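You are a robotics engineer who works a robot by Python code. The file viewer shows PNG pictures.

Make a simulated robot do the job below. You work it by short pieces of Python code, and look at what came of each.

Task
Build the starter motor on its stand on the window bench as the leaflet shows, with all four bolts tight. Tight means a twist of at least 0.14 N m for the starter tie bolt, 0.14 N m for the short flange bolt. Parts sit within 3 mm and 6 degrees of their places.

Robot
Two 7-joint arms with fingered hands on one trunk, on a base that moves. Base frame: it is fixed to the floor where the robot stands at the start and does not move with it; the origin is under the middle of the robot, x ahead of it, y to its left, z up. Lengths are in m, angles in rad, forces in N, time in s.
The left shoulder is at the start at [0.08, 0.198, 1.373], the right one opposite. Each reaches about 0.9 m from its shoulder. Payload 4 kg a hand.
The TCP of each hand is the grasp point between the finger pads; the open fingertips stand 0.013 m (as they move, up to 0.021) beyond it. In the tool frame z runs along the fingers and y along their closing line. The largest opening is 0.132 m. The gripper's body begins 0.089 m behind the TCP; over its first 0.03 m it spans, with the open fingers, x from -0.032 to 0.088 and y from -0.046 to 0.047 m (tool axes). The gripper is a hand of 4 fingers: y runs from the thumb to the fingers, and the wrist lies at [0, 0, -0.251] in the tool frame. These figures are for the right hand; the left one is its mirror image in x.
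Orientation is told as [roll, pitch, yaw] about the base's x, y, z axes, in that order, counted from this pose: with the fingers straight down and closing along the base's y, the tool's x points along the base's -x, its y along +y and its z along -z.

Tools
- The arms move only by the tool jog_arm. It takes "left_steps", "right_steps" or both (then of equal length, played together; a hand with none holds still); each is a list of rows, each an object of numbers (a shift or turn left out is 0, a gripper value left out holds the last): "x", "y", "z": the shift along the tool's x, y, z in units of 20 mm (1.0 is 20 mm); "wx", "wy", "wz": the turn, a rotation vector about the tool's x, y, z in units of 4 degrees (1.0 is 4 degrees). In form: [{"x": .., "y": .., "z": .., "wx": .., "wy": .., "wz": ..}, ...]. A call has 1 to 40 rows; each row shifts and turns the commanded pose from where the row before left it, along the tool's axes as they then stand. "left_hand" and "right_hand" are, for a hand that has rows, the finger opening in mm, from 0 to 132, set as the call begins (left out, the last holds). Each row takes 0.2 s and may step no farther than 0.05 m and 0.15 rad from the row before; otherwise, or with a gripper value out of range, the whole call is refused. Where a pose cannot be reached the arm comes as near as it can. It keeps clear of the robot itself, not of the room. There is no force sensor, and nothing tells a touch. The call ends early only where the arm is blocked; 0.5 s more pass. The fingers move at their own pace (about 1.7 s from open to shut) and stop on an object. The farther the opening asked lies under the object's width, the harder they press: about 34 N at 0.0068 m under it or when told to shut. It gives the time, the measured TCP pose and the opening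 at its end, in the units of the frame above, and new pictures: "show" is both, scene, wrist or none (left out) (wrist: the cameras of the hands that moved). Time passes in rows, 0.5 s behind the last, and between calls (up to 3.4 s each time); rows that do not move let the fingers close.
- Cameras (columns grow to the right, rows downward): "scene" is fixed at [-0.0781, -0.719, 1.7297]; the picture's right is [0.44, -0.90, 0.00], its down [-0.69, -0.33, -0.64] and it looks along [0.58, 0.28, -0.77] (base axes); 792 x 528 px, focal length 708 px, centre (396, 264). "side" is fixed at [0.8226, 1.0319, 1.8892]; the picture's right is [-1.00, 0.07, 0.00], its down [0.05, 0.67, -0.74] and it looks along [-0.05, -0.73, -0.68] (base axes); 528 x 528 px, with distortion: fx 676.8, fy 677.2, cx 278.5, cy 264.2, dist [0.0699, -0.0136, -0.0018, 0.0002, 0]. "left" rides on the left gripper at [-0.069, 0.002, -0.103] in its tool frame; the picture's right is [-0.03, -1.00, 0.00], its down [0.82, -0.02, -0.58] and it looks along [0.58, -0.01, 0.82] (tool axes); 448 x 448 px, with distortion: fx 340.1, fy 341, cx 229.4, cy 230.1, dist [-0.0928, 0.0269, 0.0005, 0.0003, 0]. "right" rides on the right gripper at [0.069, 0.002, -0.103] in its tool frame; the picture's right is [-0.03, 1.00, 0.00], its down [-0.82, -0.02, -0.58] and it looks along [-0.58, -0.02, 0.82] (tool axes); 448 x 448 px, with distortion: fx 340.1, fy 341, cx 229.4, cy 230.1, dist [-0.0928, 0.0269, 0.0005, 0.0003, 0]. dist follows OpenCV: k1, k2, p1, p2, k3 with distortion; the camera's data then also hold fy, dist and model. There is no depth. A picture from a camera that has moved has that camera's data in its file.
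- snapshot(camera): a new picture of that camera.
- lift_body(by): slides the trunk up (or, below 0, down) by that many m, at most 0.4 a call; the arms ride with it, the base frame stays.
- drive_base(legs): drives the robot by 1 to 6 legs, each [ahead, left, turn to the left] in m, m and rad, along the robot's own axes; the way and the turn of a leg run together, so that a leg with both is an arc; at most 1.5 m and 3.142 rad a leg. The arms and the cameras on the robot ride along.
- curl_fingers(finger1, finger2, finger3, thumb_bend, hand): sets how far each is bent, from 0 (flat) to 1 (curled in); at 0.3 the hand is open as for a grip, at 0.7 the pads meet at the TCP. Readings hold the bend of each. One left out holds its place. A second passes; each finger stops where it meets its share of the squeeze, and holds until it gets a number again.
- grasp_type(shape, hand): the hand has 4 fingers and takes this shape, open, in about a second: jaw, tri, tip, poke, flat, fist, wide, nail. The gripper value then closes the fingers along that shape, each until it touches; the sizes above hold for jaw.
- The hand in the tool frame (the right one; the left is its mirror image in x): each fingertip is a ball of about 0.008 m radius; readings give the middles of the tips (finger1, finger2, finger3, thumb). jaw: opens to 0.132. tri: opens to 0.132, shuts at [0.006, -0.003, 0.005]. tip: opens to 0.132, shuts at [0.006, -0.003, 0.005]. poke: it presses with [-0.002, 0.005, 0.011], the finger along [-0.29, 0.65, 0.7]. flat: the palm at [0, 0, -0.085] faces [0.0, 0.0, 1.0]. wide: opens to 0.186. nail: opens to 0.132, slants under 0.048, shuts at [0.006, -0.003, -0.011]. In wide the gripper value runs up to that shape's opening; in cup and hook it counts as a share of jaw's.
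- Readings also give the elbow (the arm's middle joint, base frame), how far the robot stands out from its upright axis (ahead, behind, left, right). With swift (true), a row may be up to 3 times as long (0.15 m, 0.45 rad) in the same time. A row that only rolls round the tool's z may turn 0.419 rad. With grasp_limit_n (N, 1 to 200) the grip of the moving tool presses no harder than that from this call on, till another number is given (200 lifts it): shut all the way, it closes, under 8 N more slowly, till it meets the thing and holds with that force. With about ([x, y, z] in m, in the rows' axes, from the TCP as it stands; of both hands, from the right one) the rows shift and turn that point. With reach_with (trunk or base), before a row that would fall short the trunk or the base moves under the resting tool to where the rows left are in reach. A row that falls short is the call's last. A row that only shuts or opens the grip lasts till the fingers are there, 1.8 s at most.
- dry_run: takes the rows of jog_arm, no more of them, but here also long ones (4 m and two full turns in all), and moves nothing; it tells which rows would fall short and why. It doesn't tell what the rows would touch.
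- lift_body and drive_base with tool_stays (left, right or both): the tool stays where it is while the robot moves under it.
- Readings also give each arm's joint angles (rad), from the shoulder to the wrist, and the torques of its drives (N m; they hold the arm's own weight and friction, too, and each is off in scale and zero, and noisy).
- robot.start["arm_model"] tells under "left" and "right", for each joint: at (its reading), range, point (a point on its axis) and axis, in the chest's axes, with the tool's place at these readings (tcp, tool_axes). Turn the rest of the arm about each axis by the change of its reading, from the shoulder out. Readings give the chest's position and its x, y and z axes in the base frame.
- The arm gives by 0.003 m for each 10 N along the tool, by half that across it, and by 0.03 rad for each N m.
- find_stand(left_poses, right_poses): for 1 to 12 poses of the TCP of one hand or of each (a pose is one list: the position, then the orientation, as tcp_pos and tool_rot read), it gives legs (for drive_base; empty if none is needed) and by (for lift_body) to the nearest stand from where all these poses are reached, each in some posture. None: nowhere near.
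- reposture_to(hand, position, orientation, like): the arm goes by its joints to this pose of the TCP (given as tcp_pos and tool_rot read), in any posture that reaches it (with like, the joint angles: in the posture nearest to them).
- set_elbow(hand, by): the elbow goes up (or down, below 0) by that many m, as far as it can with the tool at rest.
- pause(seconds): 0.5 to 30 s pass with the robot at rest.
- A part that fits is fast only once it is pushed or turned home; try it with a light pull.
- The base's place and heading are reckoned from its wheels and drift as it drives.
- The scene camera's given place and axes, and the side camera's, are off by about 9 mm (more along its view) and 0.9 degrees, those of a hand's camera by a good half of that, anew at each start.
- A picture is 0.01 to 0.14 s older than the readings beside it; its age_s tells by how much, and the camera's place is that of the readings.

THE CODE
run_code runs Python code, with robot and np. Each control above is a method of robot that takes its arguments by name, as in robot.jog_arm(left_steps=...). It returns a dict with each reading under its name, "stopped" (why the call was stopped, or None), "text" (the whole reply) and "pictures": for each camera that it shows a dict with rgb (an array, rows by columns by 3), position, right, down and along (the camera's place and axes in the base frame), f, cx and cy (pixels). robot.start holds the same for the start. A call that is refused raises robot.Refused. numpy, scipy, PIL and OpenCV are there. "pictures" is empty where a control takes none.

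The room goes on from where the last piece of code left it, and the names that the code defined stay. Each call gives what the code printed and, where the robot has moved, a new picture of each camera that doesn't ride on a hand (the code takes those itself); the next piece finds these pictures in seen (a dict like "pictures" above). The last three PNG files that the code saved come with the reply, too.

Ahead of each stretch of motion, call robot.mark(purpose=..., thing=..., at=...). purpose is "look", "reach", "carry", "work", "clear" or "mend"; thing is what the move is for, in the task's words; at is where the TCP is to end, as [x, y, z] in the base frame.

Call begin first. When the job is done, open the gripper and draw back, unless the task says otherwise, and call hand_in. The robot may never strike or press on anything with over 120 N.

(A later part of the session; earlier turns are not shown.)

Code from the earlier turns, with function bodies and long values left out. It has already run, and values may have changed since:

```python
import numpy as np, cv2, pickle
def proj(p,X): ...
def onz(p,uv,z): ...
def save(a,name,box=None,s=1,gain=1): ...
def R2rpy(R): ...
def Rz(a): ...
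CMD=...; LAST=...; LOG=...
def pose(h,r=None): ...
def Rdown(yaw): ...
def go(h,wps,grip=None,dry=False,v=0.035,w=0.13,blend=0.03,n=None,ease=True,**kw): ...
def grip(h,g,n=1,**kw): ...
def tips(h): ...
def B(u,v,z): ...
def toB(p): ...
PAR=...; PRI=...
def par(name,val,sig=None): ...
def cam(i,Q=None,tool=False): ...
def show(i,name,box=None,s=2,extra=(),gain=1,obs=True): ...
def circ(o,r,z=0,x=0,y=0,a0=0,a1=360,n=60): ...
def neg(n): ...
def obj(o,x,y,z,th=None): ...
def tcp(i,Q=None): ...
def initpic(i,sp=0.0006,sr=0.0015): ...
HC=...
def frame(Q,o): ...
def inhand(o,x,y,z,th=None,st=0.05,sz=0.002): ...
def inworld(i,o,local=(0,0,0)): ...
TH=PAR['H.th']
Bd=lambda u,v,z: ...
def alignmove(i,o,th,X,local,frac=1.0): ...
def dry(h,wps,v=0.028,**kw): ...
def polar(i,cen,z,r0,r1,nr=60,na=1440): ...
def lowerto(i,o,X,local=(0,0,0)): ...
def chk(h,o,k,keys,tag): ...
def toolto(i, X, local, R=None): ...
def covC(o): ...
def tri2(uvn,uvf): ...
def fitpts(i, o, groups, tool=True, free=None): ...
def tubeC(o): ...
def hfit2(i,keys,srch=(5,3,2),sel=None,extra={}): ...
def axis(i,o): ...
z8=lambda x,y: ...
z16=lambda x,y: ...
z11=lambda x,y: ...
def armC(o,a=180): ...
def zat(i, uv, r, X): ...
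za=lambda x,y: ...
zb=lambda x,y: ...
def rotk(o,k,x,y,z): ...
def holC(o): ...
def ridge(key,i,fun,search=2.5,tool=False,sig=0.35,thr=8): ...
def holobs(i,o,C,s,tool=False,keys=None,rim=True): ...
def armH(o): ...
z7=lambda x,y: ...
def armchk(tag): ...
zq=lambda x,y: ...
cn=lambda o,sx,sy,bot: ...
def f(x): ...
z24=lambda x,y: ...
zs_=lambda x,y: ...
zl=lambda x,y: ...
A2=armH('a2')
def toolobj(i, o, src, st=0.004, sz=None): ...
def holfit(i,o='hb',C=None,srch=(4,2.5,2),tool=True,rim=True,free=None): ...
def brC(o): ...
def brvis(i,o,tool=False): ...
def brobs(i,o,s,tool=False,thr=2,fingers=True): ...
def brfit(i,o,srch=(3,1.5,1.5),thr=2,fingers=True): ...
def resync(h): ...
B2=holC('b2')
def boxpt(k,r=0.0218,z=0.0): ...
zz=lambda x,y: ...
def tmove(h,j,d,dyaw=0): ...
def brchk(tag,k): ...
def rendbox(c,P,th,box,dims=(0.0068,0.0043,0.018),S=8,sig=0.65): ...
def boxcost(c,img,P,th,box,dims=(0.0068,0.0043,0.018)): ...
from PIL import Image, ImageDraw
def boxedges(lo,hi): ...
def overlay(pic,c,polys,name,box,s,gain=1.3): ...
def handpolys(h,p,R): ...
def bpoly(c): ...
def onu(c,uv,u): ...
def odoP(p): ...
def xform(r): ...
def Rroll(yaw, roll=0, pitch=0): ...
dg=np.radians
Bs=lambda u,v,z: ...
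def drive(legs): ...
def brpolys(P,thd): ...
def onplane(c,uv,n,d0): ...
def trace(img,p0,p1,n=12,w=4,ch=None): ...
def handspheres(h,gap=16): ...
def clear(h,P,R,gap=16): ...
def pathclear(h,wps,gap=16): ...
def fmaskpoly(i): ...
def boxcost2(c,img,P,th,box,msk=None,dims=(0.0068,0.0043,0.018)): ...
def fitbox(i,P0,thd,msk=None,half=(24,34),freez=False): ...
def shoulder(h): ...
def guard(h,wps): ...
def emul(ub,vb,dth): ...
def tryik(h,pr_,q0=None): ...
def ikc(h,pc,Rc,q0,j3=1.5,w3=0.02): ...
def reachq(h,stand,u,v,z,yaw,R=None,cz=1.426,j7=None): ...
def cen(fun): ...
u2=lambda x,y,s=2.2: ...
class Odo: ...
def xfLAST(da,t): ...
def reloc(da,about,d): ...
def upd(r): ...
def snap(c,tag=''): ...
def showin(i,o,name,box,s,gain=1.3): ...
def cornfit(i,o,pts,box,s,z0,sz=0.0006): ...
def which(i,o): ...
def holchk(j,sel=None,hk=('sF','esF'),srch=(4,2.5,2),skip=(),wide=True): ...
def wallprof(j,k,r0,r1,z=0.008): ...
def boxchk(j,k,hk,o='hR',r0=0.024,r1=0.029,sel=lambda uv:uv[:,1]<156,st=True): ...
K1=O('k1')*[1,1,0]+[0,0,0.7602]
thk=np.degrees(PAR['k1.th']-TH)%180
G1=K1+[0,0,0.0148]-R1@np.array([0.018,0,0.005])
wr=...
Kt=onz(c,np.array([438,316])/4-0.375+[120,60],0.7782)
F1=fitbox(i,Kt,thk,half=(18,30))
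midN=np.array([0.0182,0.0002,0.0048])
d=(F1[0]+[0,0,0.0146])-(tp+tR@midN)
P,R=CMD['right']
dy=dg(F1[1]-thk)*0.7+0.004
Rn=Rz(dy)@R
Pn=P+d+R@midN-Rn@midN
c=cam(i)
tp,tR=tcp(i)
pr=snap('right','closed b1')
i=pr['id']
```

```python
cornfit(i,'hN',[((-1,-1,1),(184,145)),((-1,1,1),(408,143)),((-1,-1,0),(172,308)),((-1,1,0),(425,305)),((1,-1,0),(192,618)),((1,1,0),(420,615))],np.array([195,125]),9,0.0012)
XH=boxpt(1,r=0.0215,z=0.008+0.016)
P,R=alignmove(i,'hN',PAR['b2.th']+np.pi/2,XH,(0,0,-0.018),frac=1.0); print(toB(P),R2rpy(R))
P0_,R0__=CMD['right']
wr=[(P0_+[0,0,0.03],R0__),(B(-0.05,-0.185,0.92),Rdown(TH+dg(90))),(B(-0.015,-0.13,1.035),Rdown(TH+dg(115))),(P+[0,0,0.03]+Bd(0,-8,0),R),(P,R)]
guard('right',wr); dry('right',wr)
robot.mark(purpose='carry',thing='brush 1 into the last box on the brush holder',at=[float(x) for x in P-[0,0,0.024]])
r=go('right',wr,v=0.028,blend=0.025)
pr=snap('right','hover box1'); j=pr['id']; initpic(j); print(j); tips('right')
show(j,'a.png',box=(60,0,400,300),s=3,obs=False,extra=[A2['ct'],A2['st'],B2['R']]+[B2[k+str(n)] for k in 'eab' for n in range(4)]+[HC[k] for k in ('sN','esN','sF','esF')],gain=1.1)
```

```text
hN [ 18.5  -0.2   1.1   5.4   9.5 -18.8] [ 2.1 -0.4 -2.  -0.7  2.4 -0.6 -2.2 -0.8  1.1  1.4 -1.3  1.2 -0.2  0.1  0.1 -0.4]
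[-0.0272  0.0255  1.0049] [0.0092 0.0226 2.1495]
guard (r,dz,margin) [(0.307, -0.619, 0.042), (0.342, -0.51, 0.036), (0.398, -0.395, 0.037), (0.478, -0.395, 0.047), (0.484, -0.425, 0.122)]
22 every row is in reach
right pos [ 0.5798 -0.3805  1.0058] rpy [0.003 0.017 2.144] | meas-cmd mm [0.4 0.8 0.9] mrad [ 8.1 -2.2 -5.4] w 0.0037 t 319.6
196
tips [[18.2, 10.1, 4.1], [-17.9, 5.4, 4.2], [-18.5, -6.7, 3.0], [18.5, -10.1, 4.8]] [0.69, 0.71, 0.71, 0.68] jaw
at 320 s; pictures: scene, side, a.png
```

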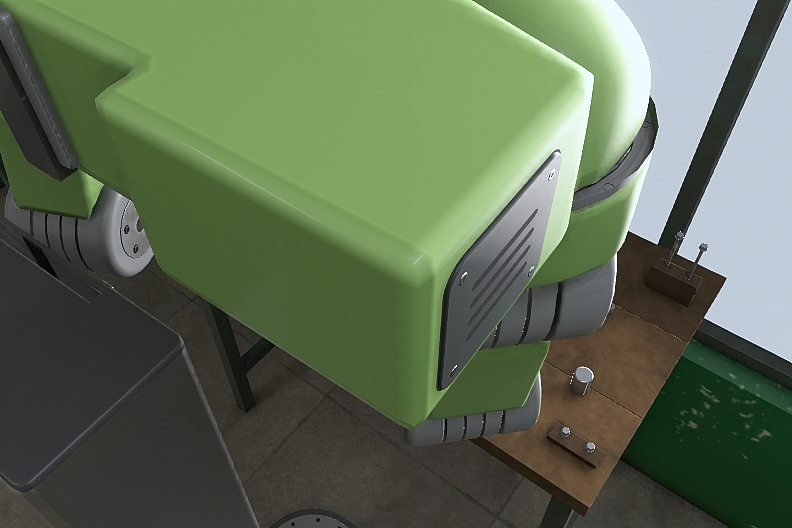

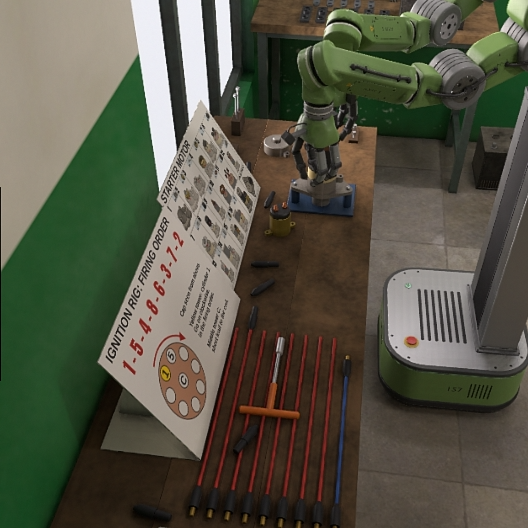

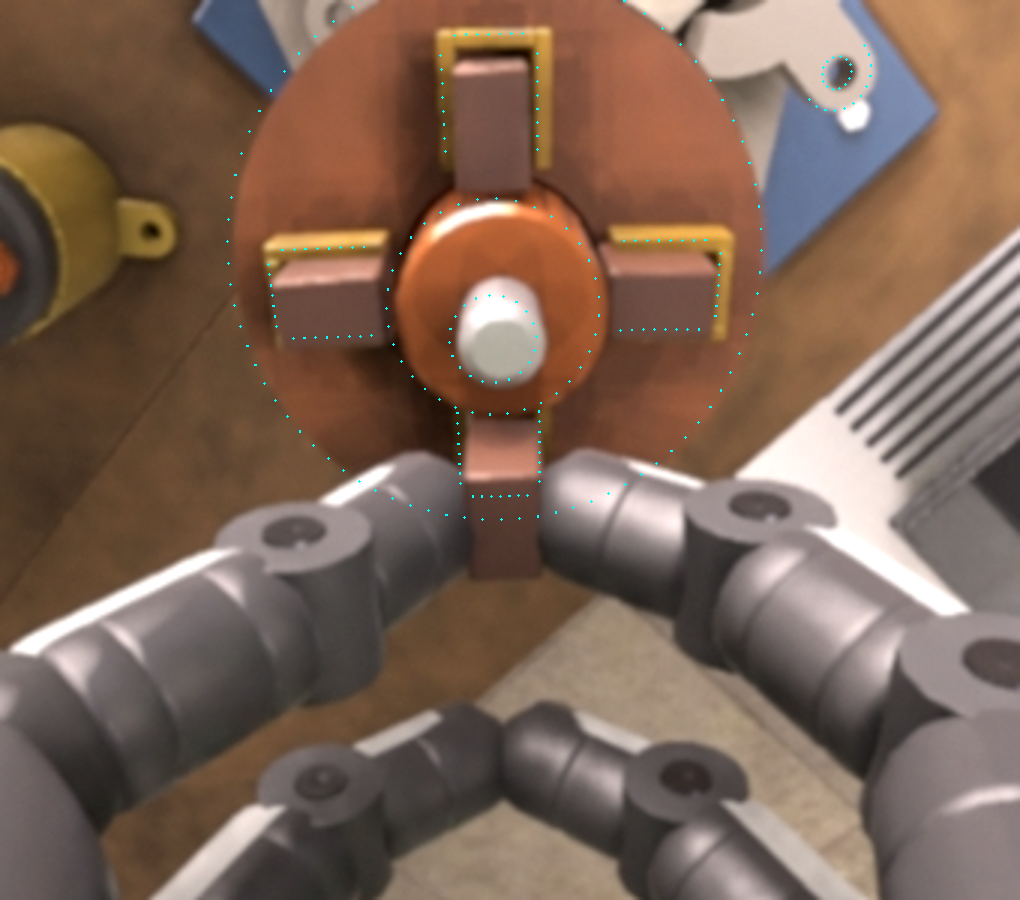

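```python
holchk(j,sel=lambda uv:uv[:,1]<145,hk=('sN','esN'),skip=('e1','a1','b1','a0','b2','e0','b0','a2'))
show(j,'a.png',box=(120,0,370,200),s=4.2,gain=1.2)
d3,_=wallprof(j,3,0.018,0.027); d1,n_=wallprof(j,1,0.0175,0.021)
save(LOG[j]['rgb'],'b.png',box=(195,115,265,205),s=9,gain=2.2)
p,R_=frame(PAR,'hN'); overlay(LOG[j],cam(j,tool=True),[(e@R_.T+p,(0,255,0)) for e in boxedges((-PAR['K.a'],-PAR['K.b'],-PAR['K.h']),(PAR['K.a'],PAR['K.b'],0))],'c.png',(195,115,265,205),9,1.5)
print('bottom - pocket',Rz(-PAR['b2.th']-np.pi/2)@(inworld(j,'hN',(0,0,-0.018))-boxpt(1,r=0.0215,z=0.008))*1000,'axis',axis(j,'hN'))
```

```text
sN@196:0.35/14 esN@196:0.15/12 a2ct@196:0.86/33 a2st@196:0.87/16 b2R@196:0.59/33 b2e2@196:0.22/7 b2e3@196:2.74/7 b2a3@196:1.23/5 b2b3@196:0.40/8
corr [  1.2769   0.2882  -0.2213  -1.2652  -4.8154 -13.4734] off [1.0206 0.5767 0.8107] [  6.7106  -7.6779 -18.482 ]
box 3 walls [[-7.4, -5.2], [5.2, 7.0]] centre -0.10
box 1 walls [[-7.5, -2.0], [4.8, 6.8]] centre 0.52
bottom - pocket [-2.7127 -0.0625 18.2697] axis [-0.009  -0.0055  0.9999]
at 320 s; pictures: a.png, b.png, c.png
```

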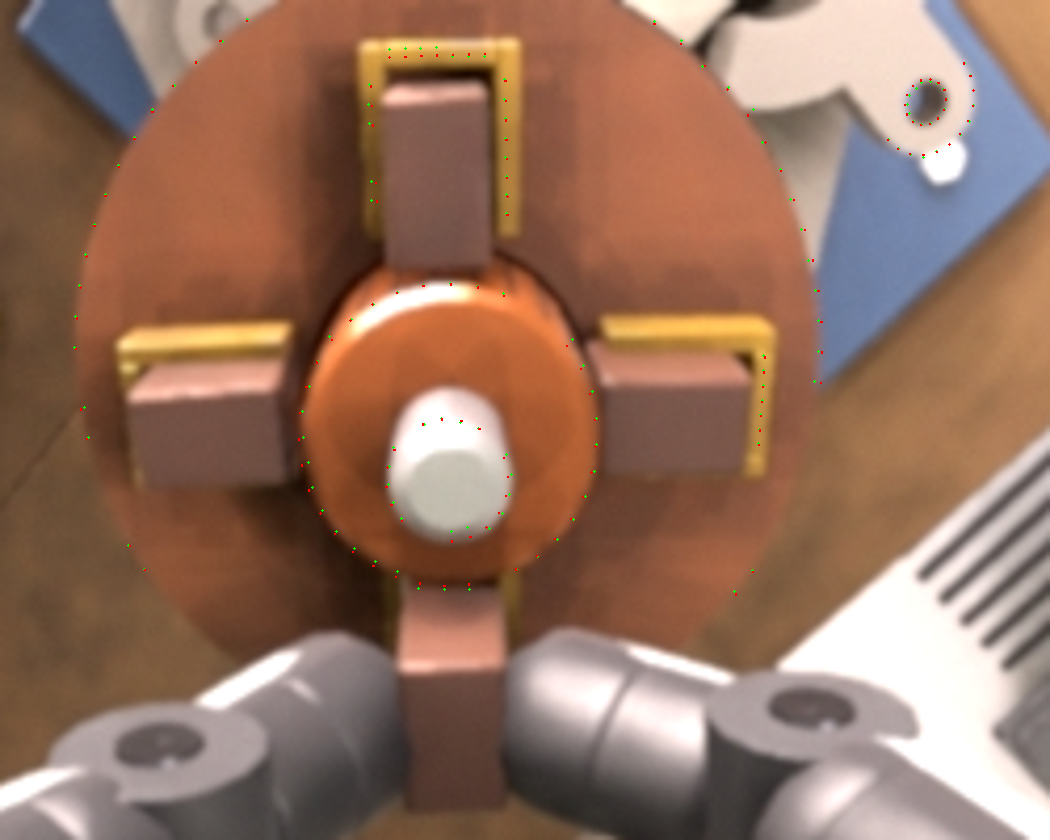

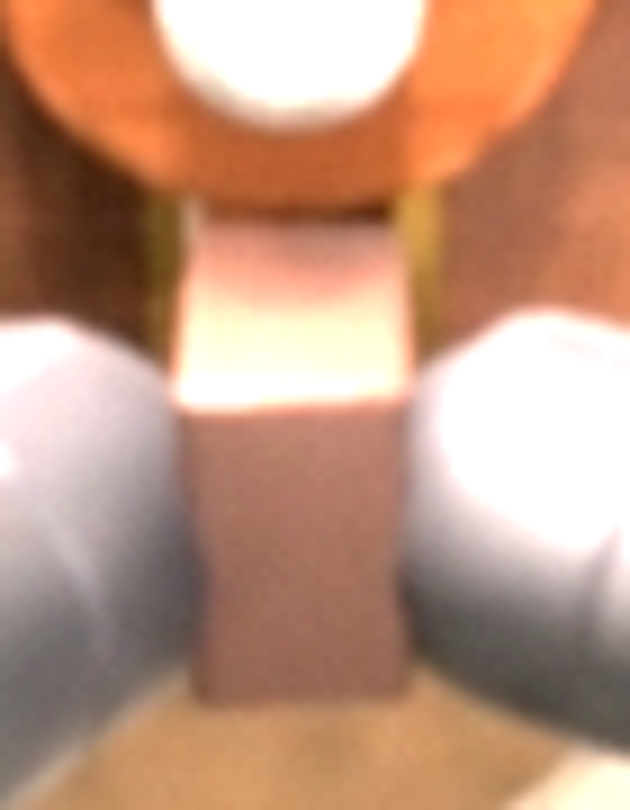

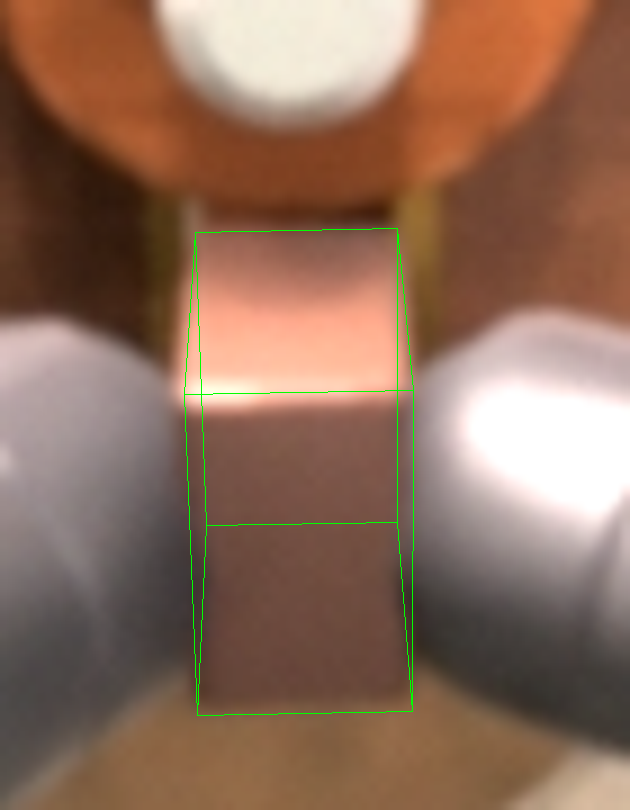

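```python
XP=boxpt(1,r=0.0215,z=0.008)+n_*(-0.00035)
P,R=alignmove(j,'hN',PAR['b2.th']+np.pi/2,XP+[0,0,0.002],(0,0,-0.018),frac=0.7)
r=go('right',[(P+[0,0,0.0135],R),(P,R)],v=0.005,blend=0.002)
pr=snap('right','over box1'); j=pr['id']
holchk(j,sel=lambda uv:uv[:,1]<145,hk=('sN','esN'),skip=('e1','a1','b1','a0','b2','e0','b0','a2','e3'))
d1,n_=wallprof(j,1,0.018,0.0205)
p,R_=frame(PAR,'hN'); overlay(LOG[j],cam(j,tool=True),[(e@R_.T+p,(0,255,0)) for e in boxedges((-PAR['K.a'],-PAR['K.b'],-PAR['K.h']),(PAR['K.a'],PAR['K.b'],0))],'c.png',(195,115,265,205),9,2.0)
print('bottom - pocket',Rz(-PAR['b2.th']-np.pi/2)@(inworld(j,'hN',(0,0,-0.018))-XP)*1000,'axis',axis(j,'hN'))
```

```text
right pos [ 0.5775 -0.378   0.9882] rpy [0.013 0.015 2.152] | meas-cmd mm [-0.5  0.9 -0.5] mrad [ 6.8  0.4 -9.4] w 0.0037 t 321.8
sN@197:0.54/14 esN@197:0.28/12 a2ct@197:0.76/26 a2st@197:0.75/14 b2R@197:0.58/34 b2e2@197:0.23/7 b2a3@197:1.37/7 b2b3@197:0.50/8
corr [  1.6702   0.5716   0.2238  -5.6159  -6.9642 -17.6835] off [ 1.023  -0.1384 -0.4581] [  2.396   -7.5065 -26.3072]
box 1 walls [[-6.4, -2.0], [2.1, 7.3]] centre 0.25
bottom - pocket [-0.6623  0.5831  0.7951] axis [-0.0034  0.0026  1.    ]
at 322 s; pictures: scene, side, c.png
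```

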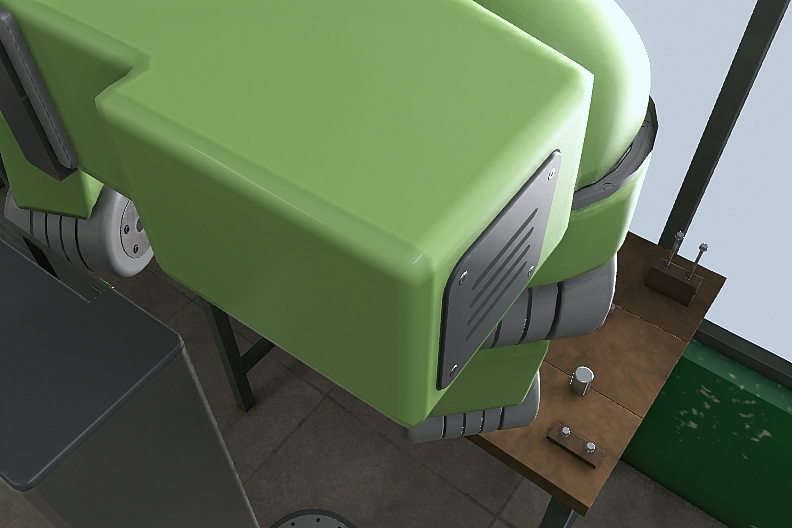

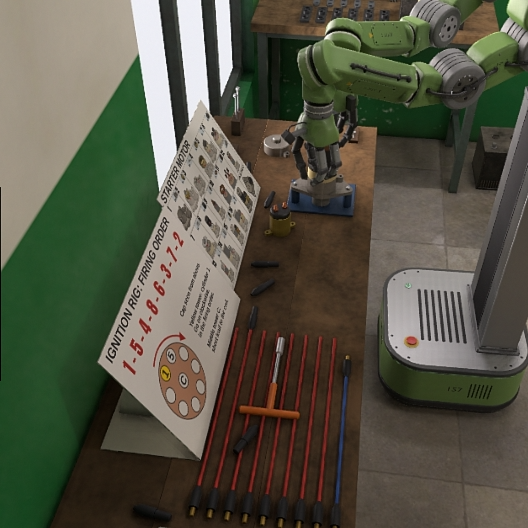

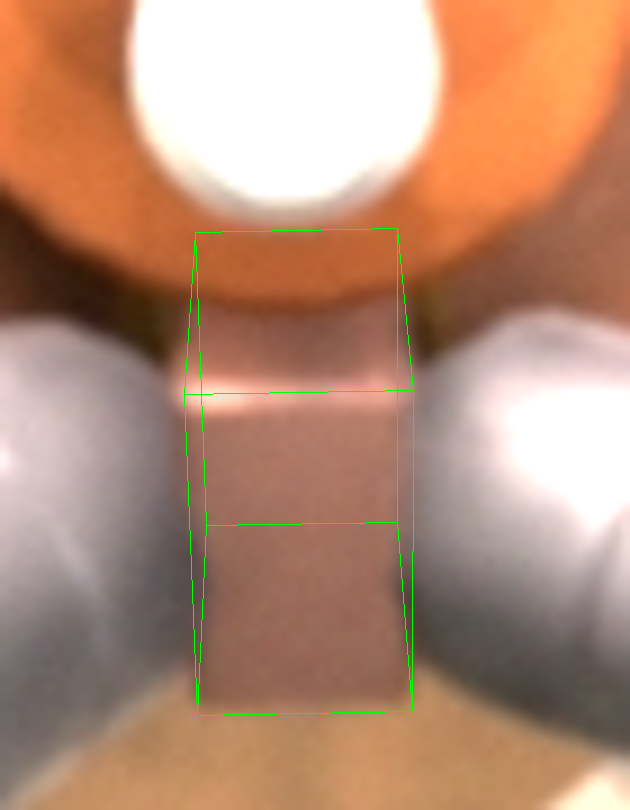

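```python
P,R=CMD['right']; a_=PAR['b2.th']+np.pi/2; er=np.array([np.cos(a_),np.sin(a_),0])
P1=P+er*0.0006-n_*0.00048
r=go('right',[(P1+[0,0,0.0002],R),(P1-[0,0,0.0078],R)],v=0.0015,blend=0.0003); tips('right'); print(LAST['right_joint torques'])
pr=snap('right','in box1'); j=pr['id']
holchk(j,sel=lambda uv:uv[:,1]<145,hk=('sN','esN'),skip=('e1','a1','b1','a0','b2','e0','b0','a2','e3'))
p,R_=frame(PAR,'hN'); overlay(LOG[j],cam(j,tool=True),[(e@R_.T+p,(0,255,0)) for e in boxedges((-PAR['K.a'],-PAR['K.b'],-PAR['K.h']),(PAR['K.a'],PAR['K.b'],0))],'c.png',(185,105,275,215),8,1.5)
print('bottom - pocket',Rz(-a_)@(inworld(j,'hN',(0,0,-0.018))-XP)*1000,'axis',axis(j,'hN'))
```

```text
right pos [ 0.5768 -0.3772  0.9817] rpy [0.011 0.015 2.152] | meas-cmd mm [-1.3  0.9  0.8] mrad [ 7.9 -1.3 -9.3] w 0.0037 t 323.7
tips [[18.2, 10.1, 4.1], [-17.9, 5.4, 4.2], [-18.5, -6.7, 3.0], [18.5, -10.1, 4.8]] [0.69, 0.71, 0.71, 0.68] jaw
[0.07, 15.48, 11.33, 5.8, 0.01, 0.04, 0.06]
sN@198:0.57/14 esN@198:0.23/12 a2ct@198:0.64/25 a2st@198:0.42/16 b2R@198:0.33/28 b2a3@198:1.38/5 b2b3@198:0.63/8 b2e2@198:0.91/7
corr [  2.1697   0.4261  -0.0141  -6.9711  -6.6215 -20.7284] off [1.471  0.2199 0.5495] [  1.598   -8.2853 -28.7779]
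bottom - pocket [-0.0292 -0.4258 -5.9771] axis [-0.0043  0.0032  1.    ]
at 324 s; pictures: scene, side, c.png
```

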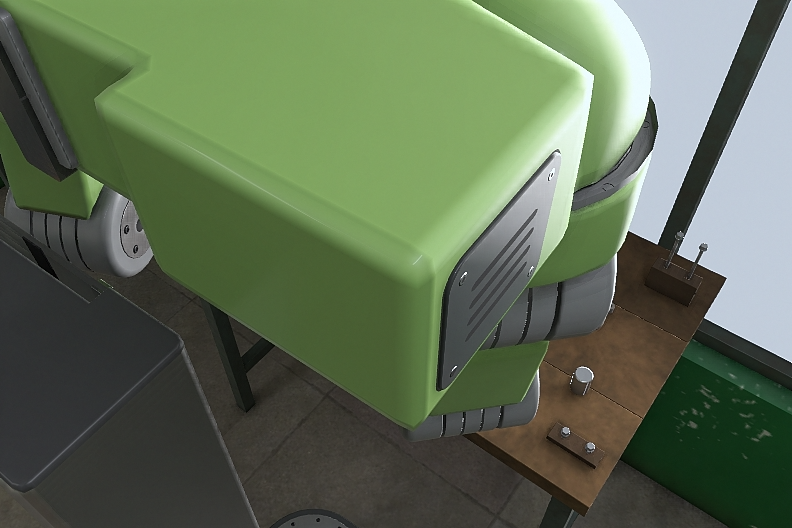

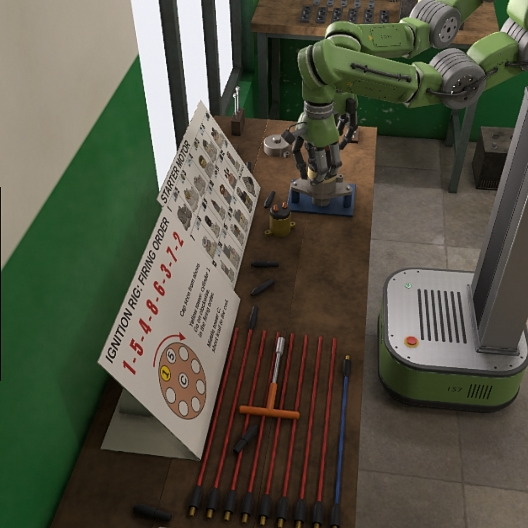

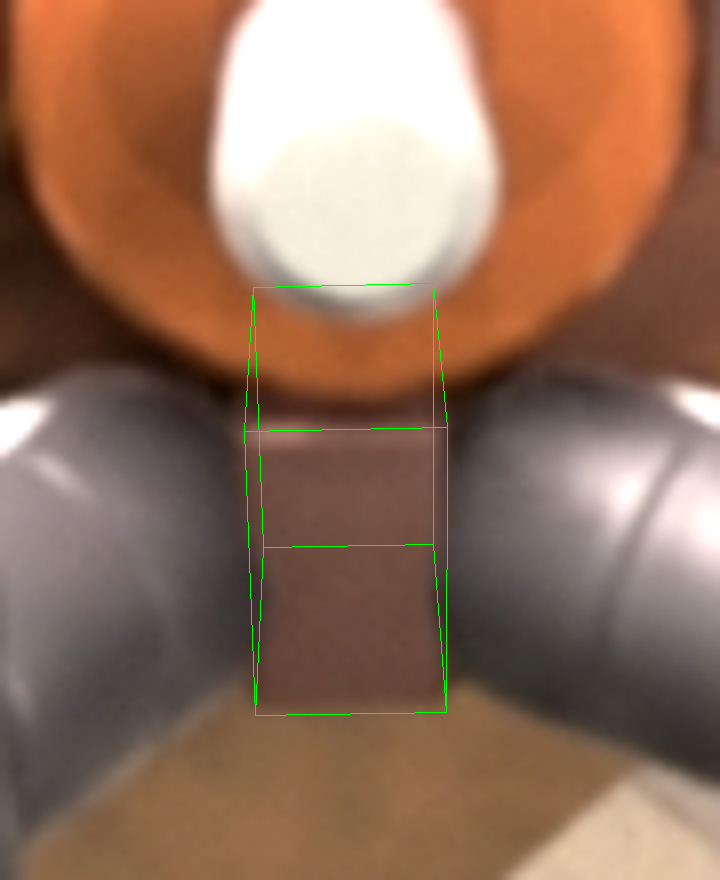

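```python
P,R=CMD['right']
robot.mark(purpose='clear',thing='brush 1',at=[float(x) for x in P+[0,0,0.045]])
grip('right',18,n=3)
r=go('right',[(P+[0,0,0.045],R)],v=0.014)
pr=snap('right','four brushes'); j=pr['id']
holchk(j,sel=lambda uv:uv[:,1]<145,hk=('sN','esN','sF','esF'),skip=('e1','a0','b2','e0','b0','a2','e3'))
L_b=[]
for k in range(4): L_b+=[(e@Rz(PAR['b2.th']+k*np.pi/2).T+boxpt(k,r=0.0214,z=0.0),(0,255,0)) for e in boxedges((-0.0066,-0.0045,0.0179),(0.0066,0.0045,0.018))]
overlay(LOG[j],cam(j),L_b,'a.png',(120,0,350,190),4.5,1.3)
a=snap('scene','x'); save(LOG[160]['rgb'],'b.png',box=(330,20,560,250),s=4.5,gain=1.3); save(LOG[160]['rgb'],'c.png',box=(530,215,740,480),s=4,gain=1.4)
```

```text
right pos [ 0.577  -0.3773  0.9812] rpy [0.011 0.015 2.152] | meas-cmd mm [-1.1  0.8  0.3] mrad [ 7.9 -1.3 -9.3] w 0.0179 t 325.3
tips [[18.3, 16.8, 4.8], [-19.1, 15.7, 5.0], [-18.1, -17.1, 5.5], [18.2, -16.2, 4.4]] [0.65, 0.65, 0.65, 0.64]
right pos [ 0.5777 -0.377   1.0262] rpy [0.011 0.015 2.152] | meas-cmd mm [-0.4  1.1  0.3] mrad [ 7.9 -1.3 -9.3] w 0.0179 t 326.6
sN@199:0.41/14 esN@199:0.09/12 a2ct@199:0.46/34 a2st@199:0.51/12 b2R@199:0.31/46 b2a1@199:0.28/8 b2e2@199:0.25/7 b2a3@199:1.29/7 b2b3@199:0.20/8
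corr [ 1.051   0.8491  0.0054 -1.0248 -2.6214 -6.7906] off [0.5634 0.4282 0.4564] [  7.2678  -4.4692 -14.6311]
at 327 s; pictures: scene, side, a.png, b.png, c.png
```

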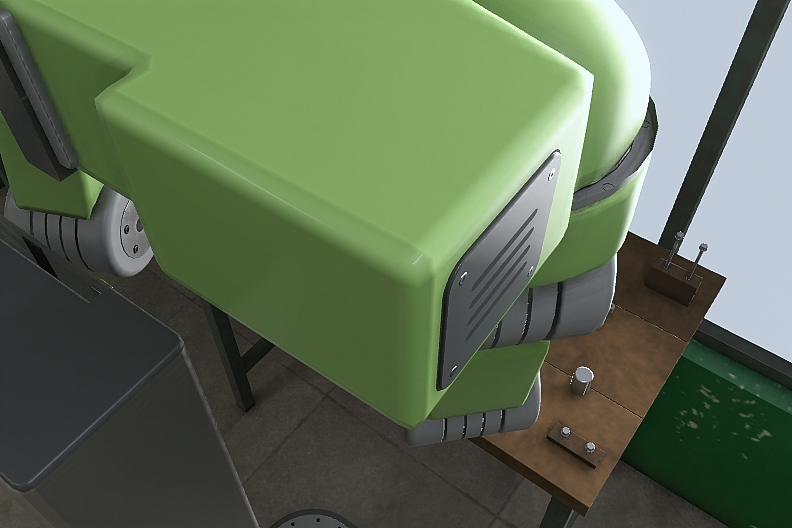

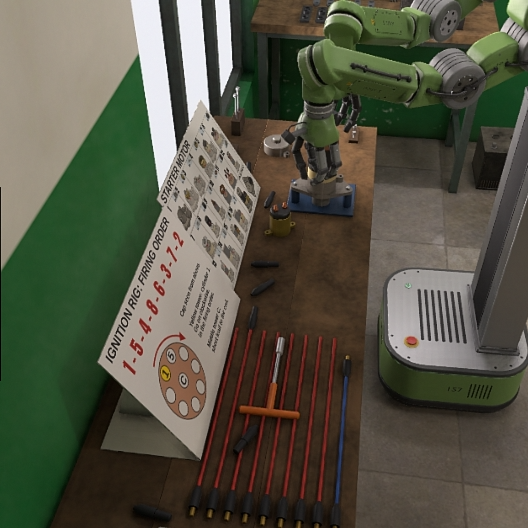

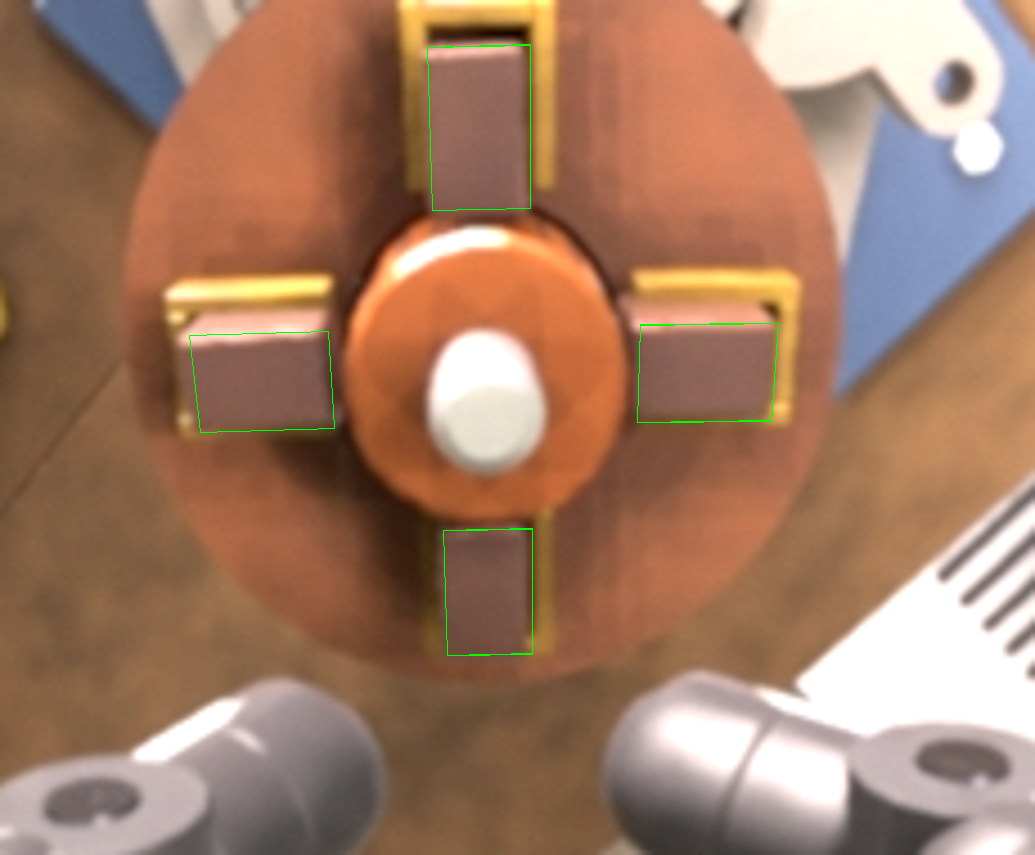

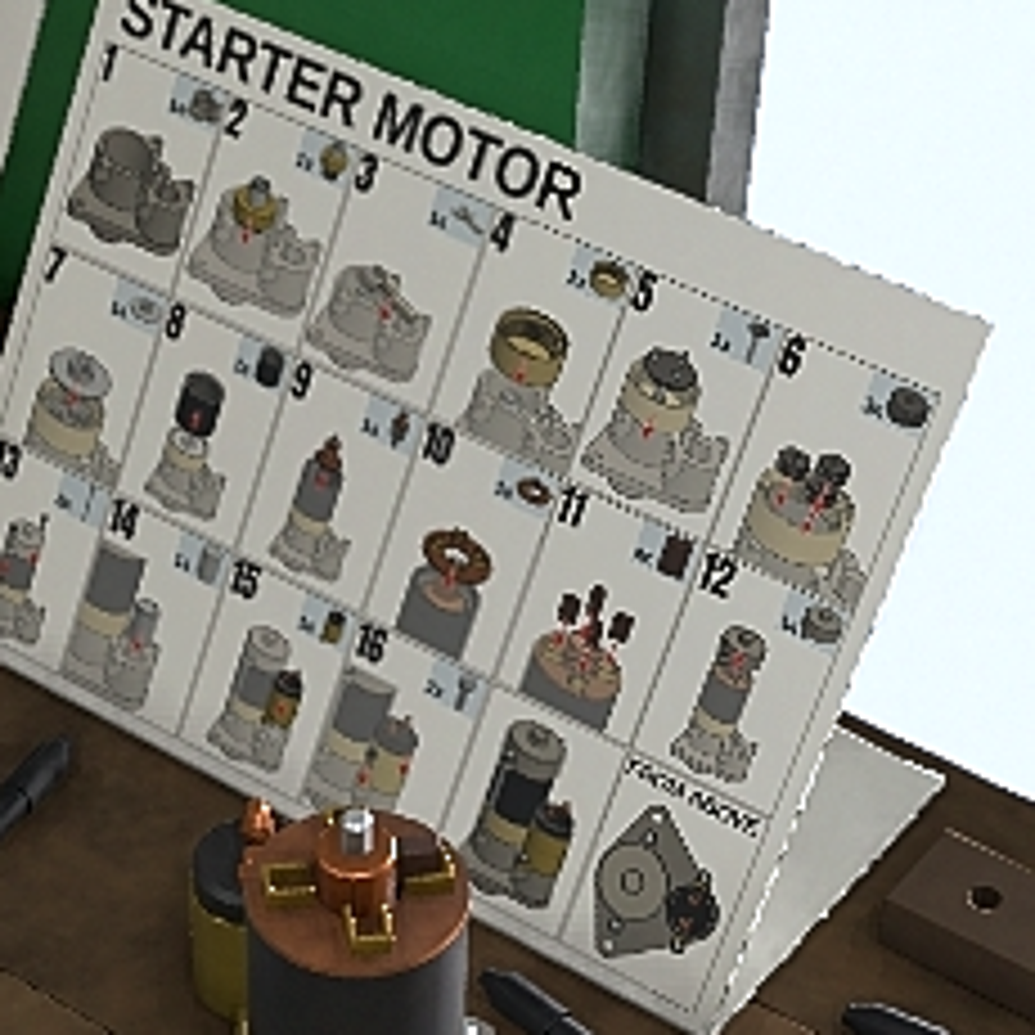

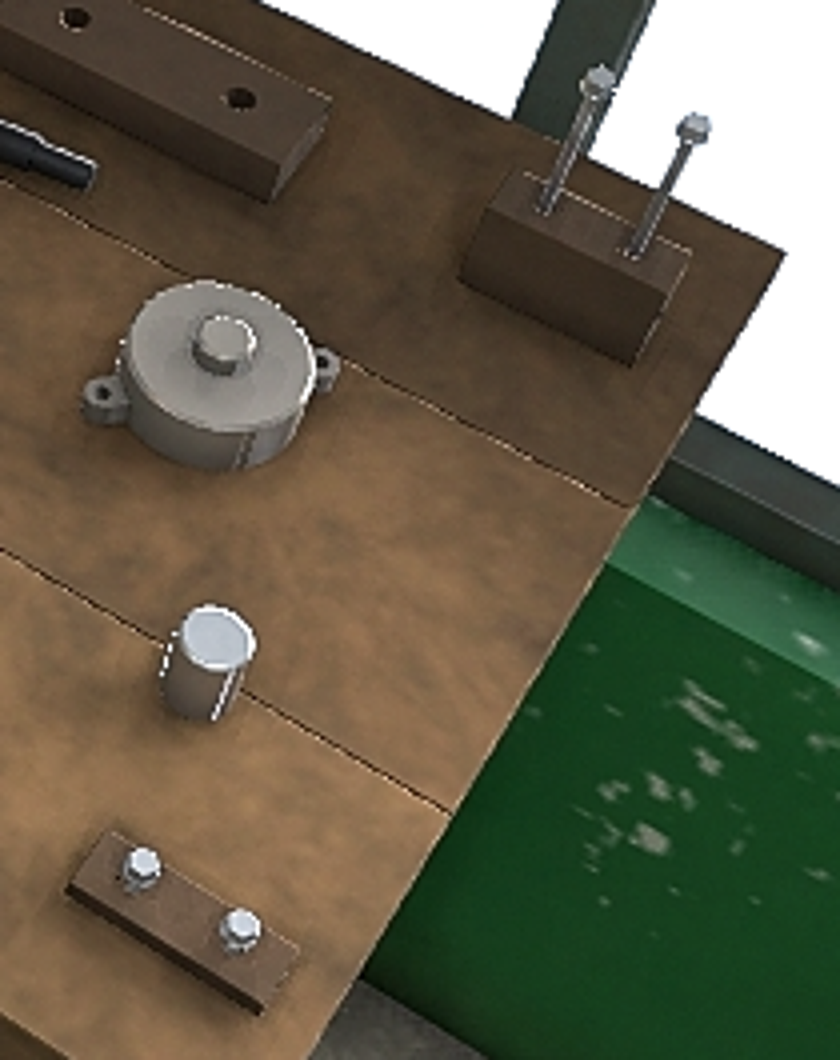

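```python
Xc=B(0.154,-0.252,0.78); cand=[]
for p in LOG:
    if p['cam'] in('left','right') and p['id'] not in (177,178,179,180):
        d=Xc-np.array(p['position'])
        if d@np.array(p['along'])>0.6*np.linalg.norm(d):
            uv=np.array(proj(p,Xc)).ravel()
            if (uv>-20).all() and (uv<468).all(): cand.append((p['id'],p['cam'],uv.round().tolist(),round(float(np.linalg.norm(d)),2)))
print(cand)
ims=[]
for k,(pid,_,uv,_d) in enumerate(cand[:24]):
    im=np.pad(LOG[pid]['rgb'],((100,100),(100,100),(0,0))); x,y=int(uv[0])+100,int(uv[1])+100; t=Image.fromarray(im[y-80:y+80,x-80:x+80].copy()); ImageDraw.Draw(t).text((3,3),str(pid),fill=(255,255,0)); ims.append(np.array(t))
while len(ims)%6: ims.append(ims[0]*0)
save(np.vstack([np.hstack(ims[k:k+6]) for k in range(0,len(ims),6)]),'a.png',s=1.4)
```

```text
[(3, 'right', [87.0, 344.0], 0.63), (7, 'right', [302.0, 271.0], 0.47), (11, 'right', [302.0, 270.0], 0.47), (13, 'left', [378.0, 396.0], 0.52), (14, 'right', [302.0, 270.0], 0.47), (15, 'right', [302.0, 270.0], 0.47), (16, 'left', [378.0, 396.0], 0.52), (17, 'left', [406.0, 461.0], 0.47), (18, 'left', [405.0, 459.0], 0.47), (19, 'left', [404.0, 459.0], 0.47), (20, 'left', [405.0, 461.0], 0.48), (21, 'left', [393.0, 431.0], 0.49), (22, 'left', [403.0, 463.0], 0.47), (23, 'left', [402.0, 463.0], 0.47), (24, 'left', [394.0, 438.0], 0.48), (25, 'left', [394.0, 438.0], 0.48), (26, 'left', [362.0, 336.0], 0.41), (27, 'left', [372.0, 365.0], 0.39), (28, 'left', [372.0, 365.0], 0.39), (29, 'left', [397.0, 466.0], 0.59), (32, 'left', [380.0, 337.0], 0.38), (33, 'left', [385.0, 344.0], 0.37), (89, 'left', [468.0, 248.0], 0.41), (99, 'right', [-12.0, 280.0], 0.41), (102, 'right', [177.0, 156.0], 0.35), (141, 'right', [35.0, 378.0], 0.32), (143, 'right', [-0.0, 425.0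], 0.3), (145, 'right', [2.0, 423.0], 0.3), (147, 'right', [26.0, 374.0], 0.32), (161, 'left', [461.0, 459.0], 1.25), (182, 'right', [419.0, -16.0], 0.41), (187, 'right', [347.0, 27.0], 0.39)]
at 327 s; pictures: a.png
```

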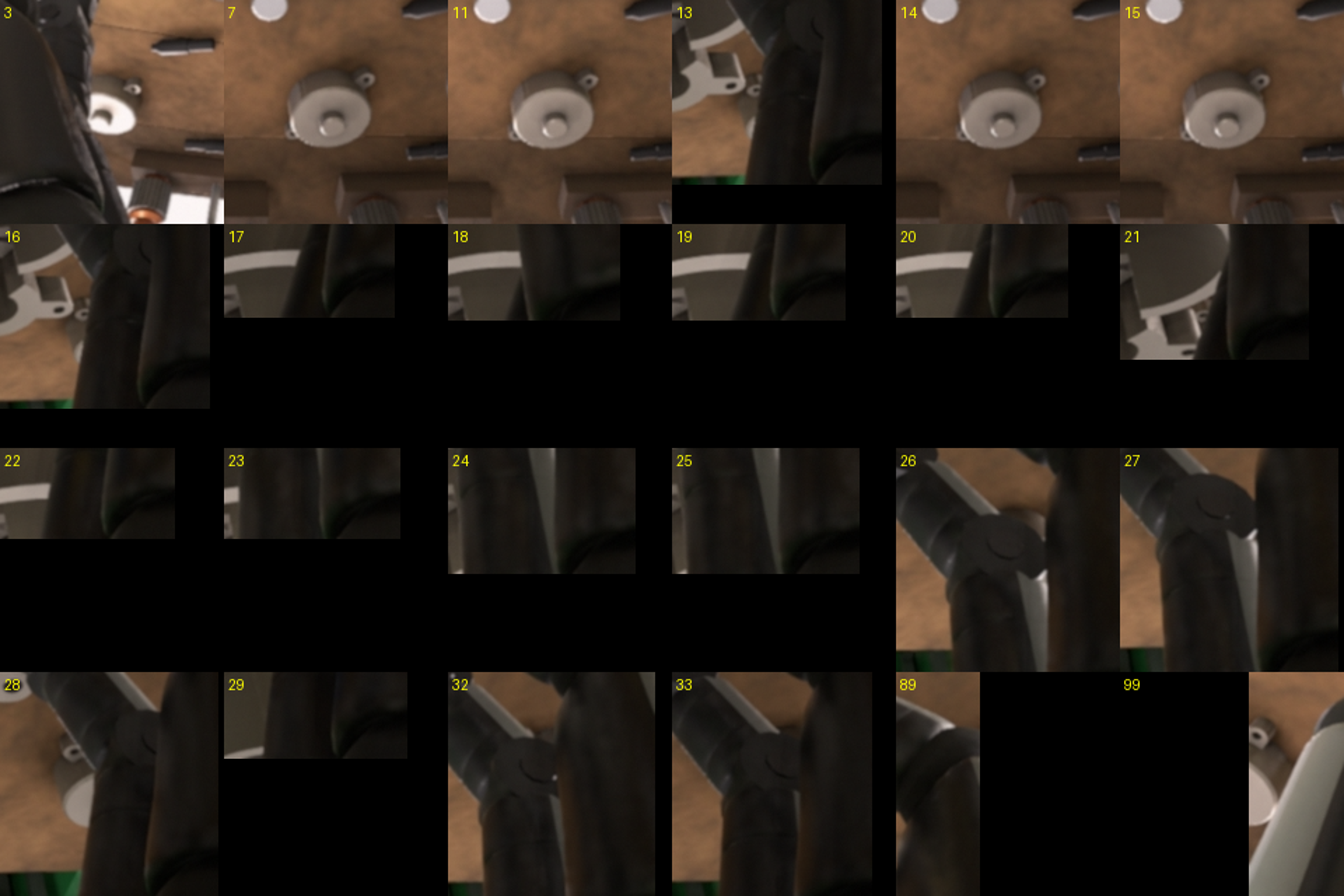

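```python
for n,v_ in dict(R=0.038,h=0.030,rb=0.010,hb=0.038,he=0.009,re=0.0075,rh=0.0032,d=0.048).items(): par('E.'+n,v_)
p_=B(0.154,-0.252,0.7602); obj('e1',p_[0],p_[1],0.7602,TH+dg(-45)); PRI['e1.z']=(0.7602,0.0005)
def capC(o):
    C={'top':circ(o,'E.R','E.h',n=60),'boss':circ(o,'E.rb','E.hb',n=20),'bot':circ(o,'E.R',0,n=60),'bossb':circ(o,'E.rb','E.h',n=20)}
    for s,nm in ((1,'P'),(-1,'M')):
        x='E.d' if s>0 else neg('E.d')
        C['h'+nm]=circ(o,'E.rh','E.he',x=x,n=12); C['e'+nm]=circ(o,'E.re','E.he',x=x,a0=-90+90*(1-s),a1=90+90*(1-s),n=12); C['eb'+nm]=circ(o,'E.re',0,x=x,a0=-90+90*(1-s),a1=90+90*(1-s),n=12)
    return C
EC=capC('e1')
for pid,nm,bx,s in ((102,'a.png',(110,90,250,230),6),(187,'b.png',(280,0,420,100),6),(160,'c.png',(540,275,630,345),9)):
    if LOG[pid]['cam']!='scene': initpic(pid)
    show(pid,nm,box=bx,s=s,obs=False,extra=list(EC.values()),gain=1.2)
```

```text
at 327 s; pictures: a.png, b.png, c.png
```

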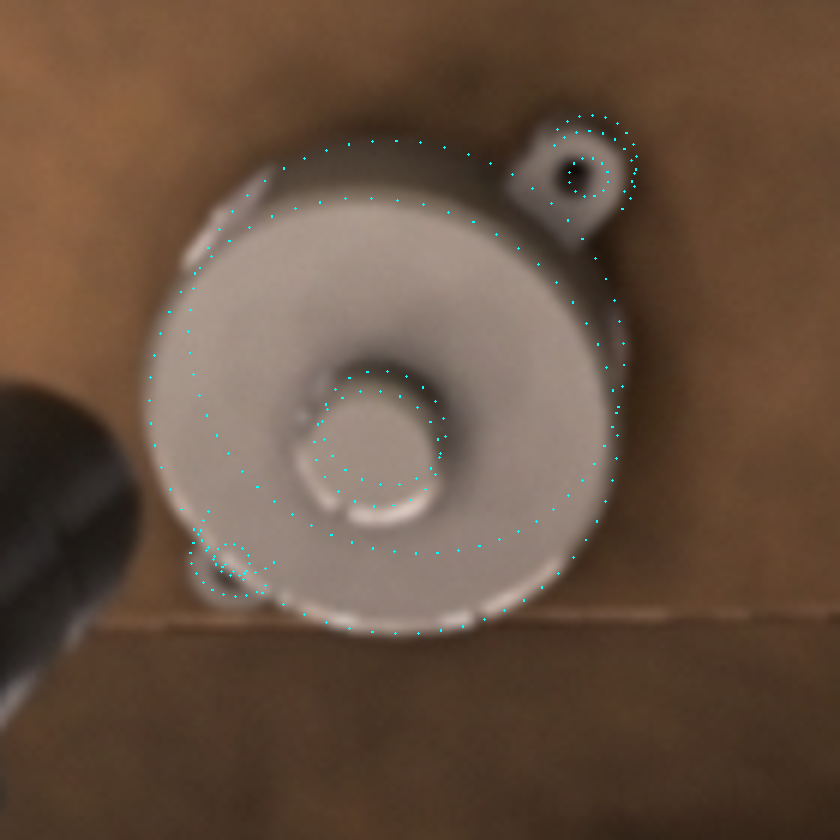

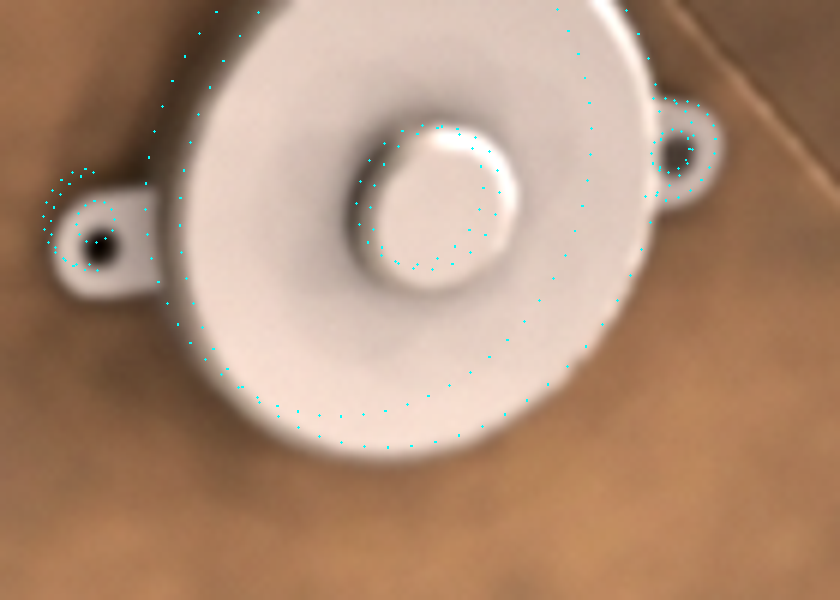

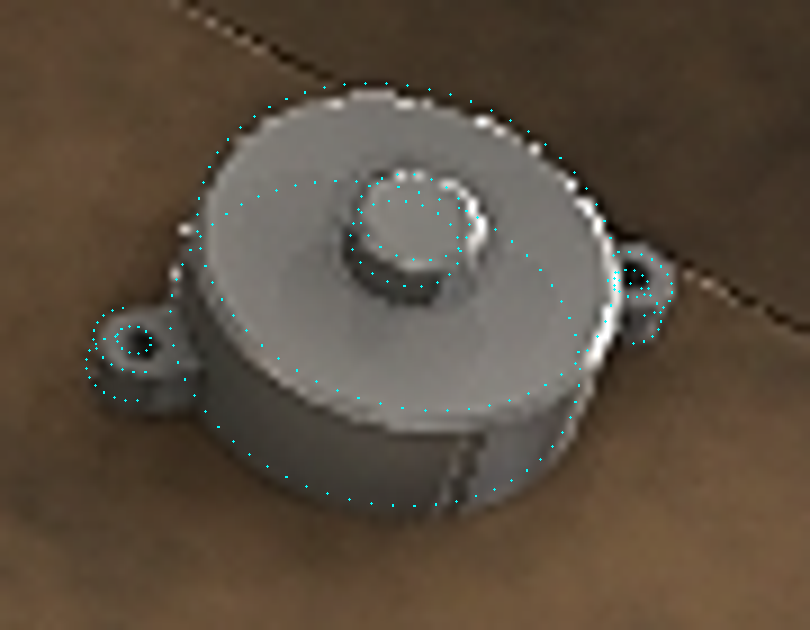

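```python
def legto(ub,vb,dth=0.0):
    x0,y0,t0=LAST['robot x, y, heading']; d=Rz(-t0)@(B(ub,vb,0)-[x0,y0,0]); dt=TH+dth-t0
    d=Rz(-dt/2)@d*(1 if abs(dt)<1e-4 else (dt/2)/np.sin(dt/2)); return [d[0],d[1],dt]
x0,y0,t0=LAST['robot x, y, heading']; print(toB(np.array([x0,y0,0])),t0-TH)
leg=legto(-0.372,-0.168,t0-TH); print(leg)
robot.mark(purpose='reach',thing='end cap',at=[float(x) for x in B(0.154,-0.252,0.785)])
r=drive([leg])
pr=snap('right','X2'); j=pr['id']; initpic(j); print(j,toB(pose('right')[0]))
show(j,'a.png',box=(0,0,448,448),s=2.2,obs=False,extra=[A2['ct'],A2['st'],B2['R']]+[HC[k] for k in ('sN','esN','sF','esF','hF','eF')],gain=1.1)
```

```text
[-0.455  -0.1273  0.    ] 0.03403627663513362
[np.float64(0.08158010048383944), np.float64(-0.04348427450389511), np.float64(0.0)]
stopped None base [-0.37   -0.1684  0.    ] head-TH 0.02703627663513361
left pos [ 0.7277 -0.232   1.0357] rpy [-0.002  0.     0.576] | meas-cmd mm [-0.5 -4.1  0.7] mrad [-1.7 -1.1  0.6] w 0.0165 t 328.4
right pos [ 0.6532 -0.4352  1.0251] rpy [0.012 0.015 2.161] | meas-cmd mm [-0.4  3.5 -0.8] mrad [ 7.3 -0.5  6.7] w 0.0179 t 328.4
201 [ 0.0559 -0.0124  1.0251]
at 328 s; pictures: scene, side, a.png
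```

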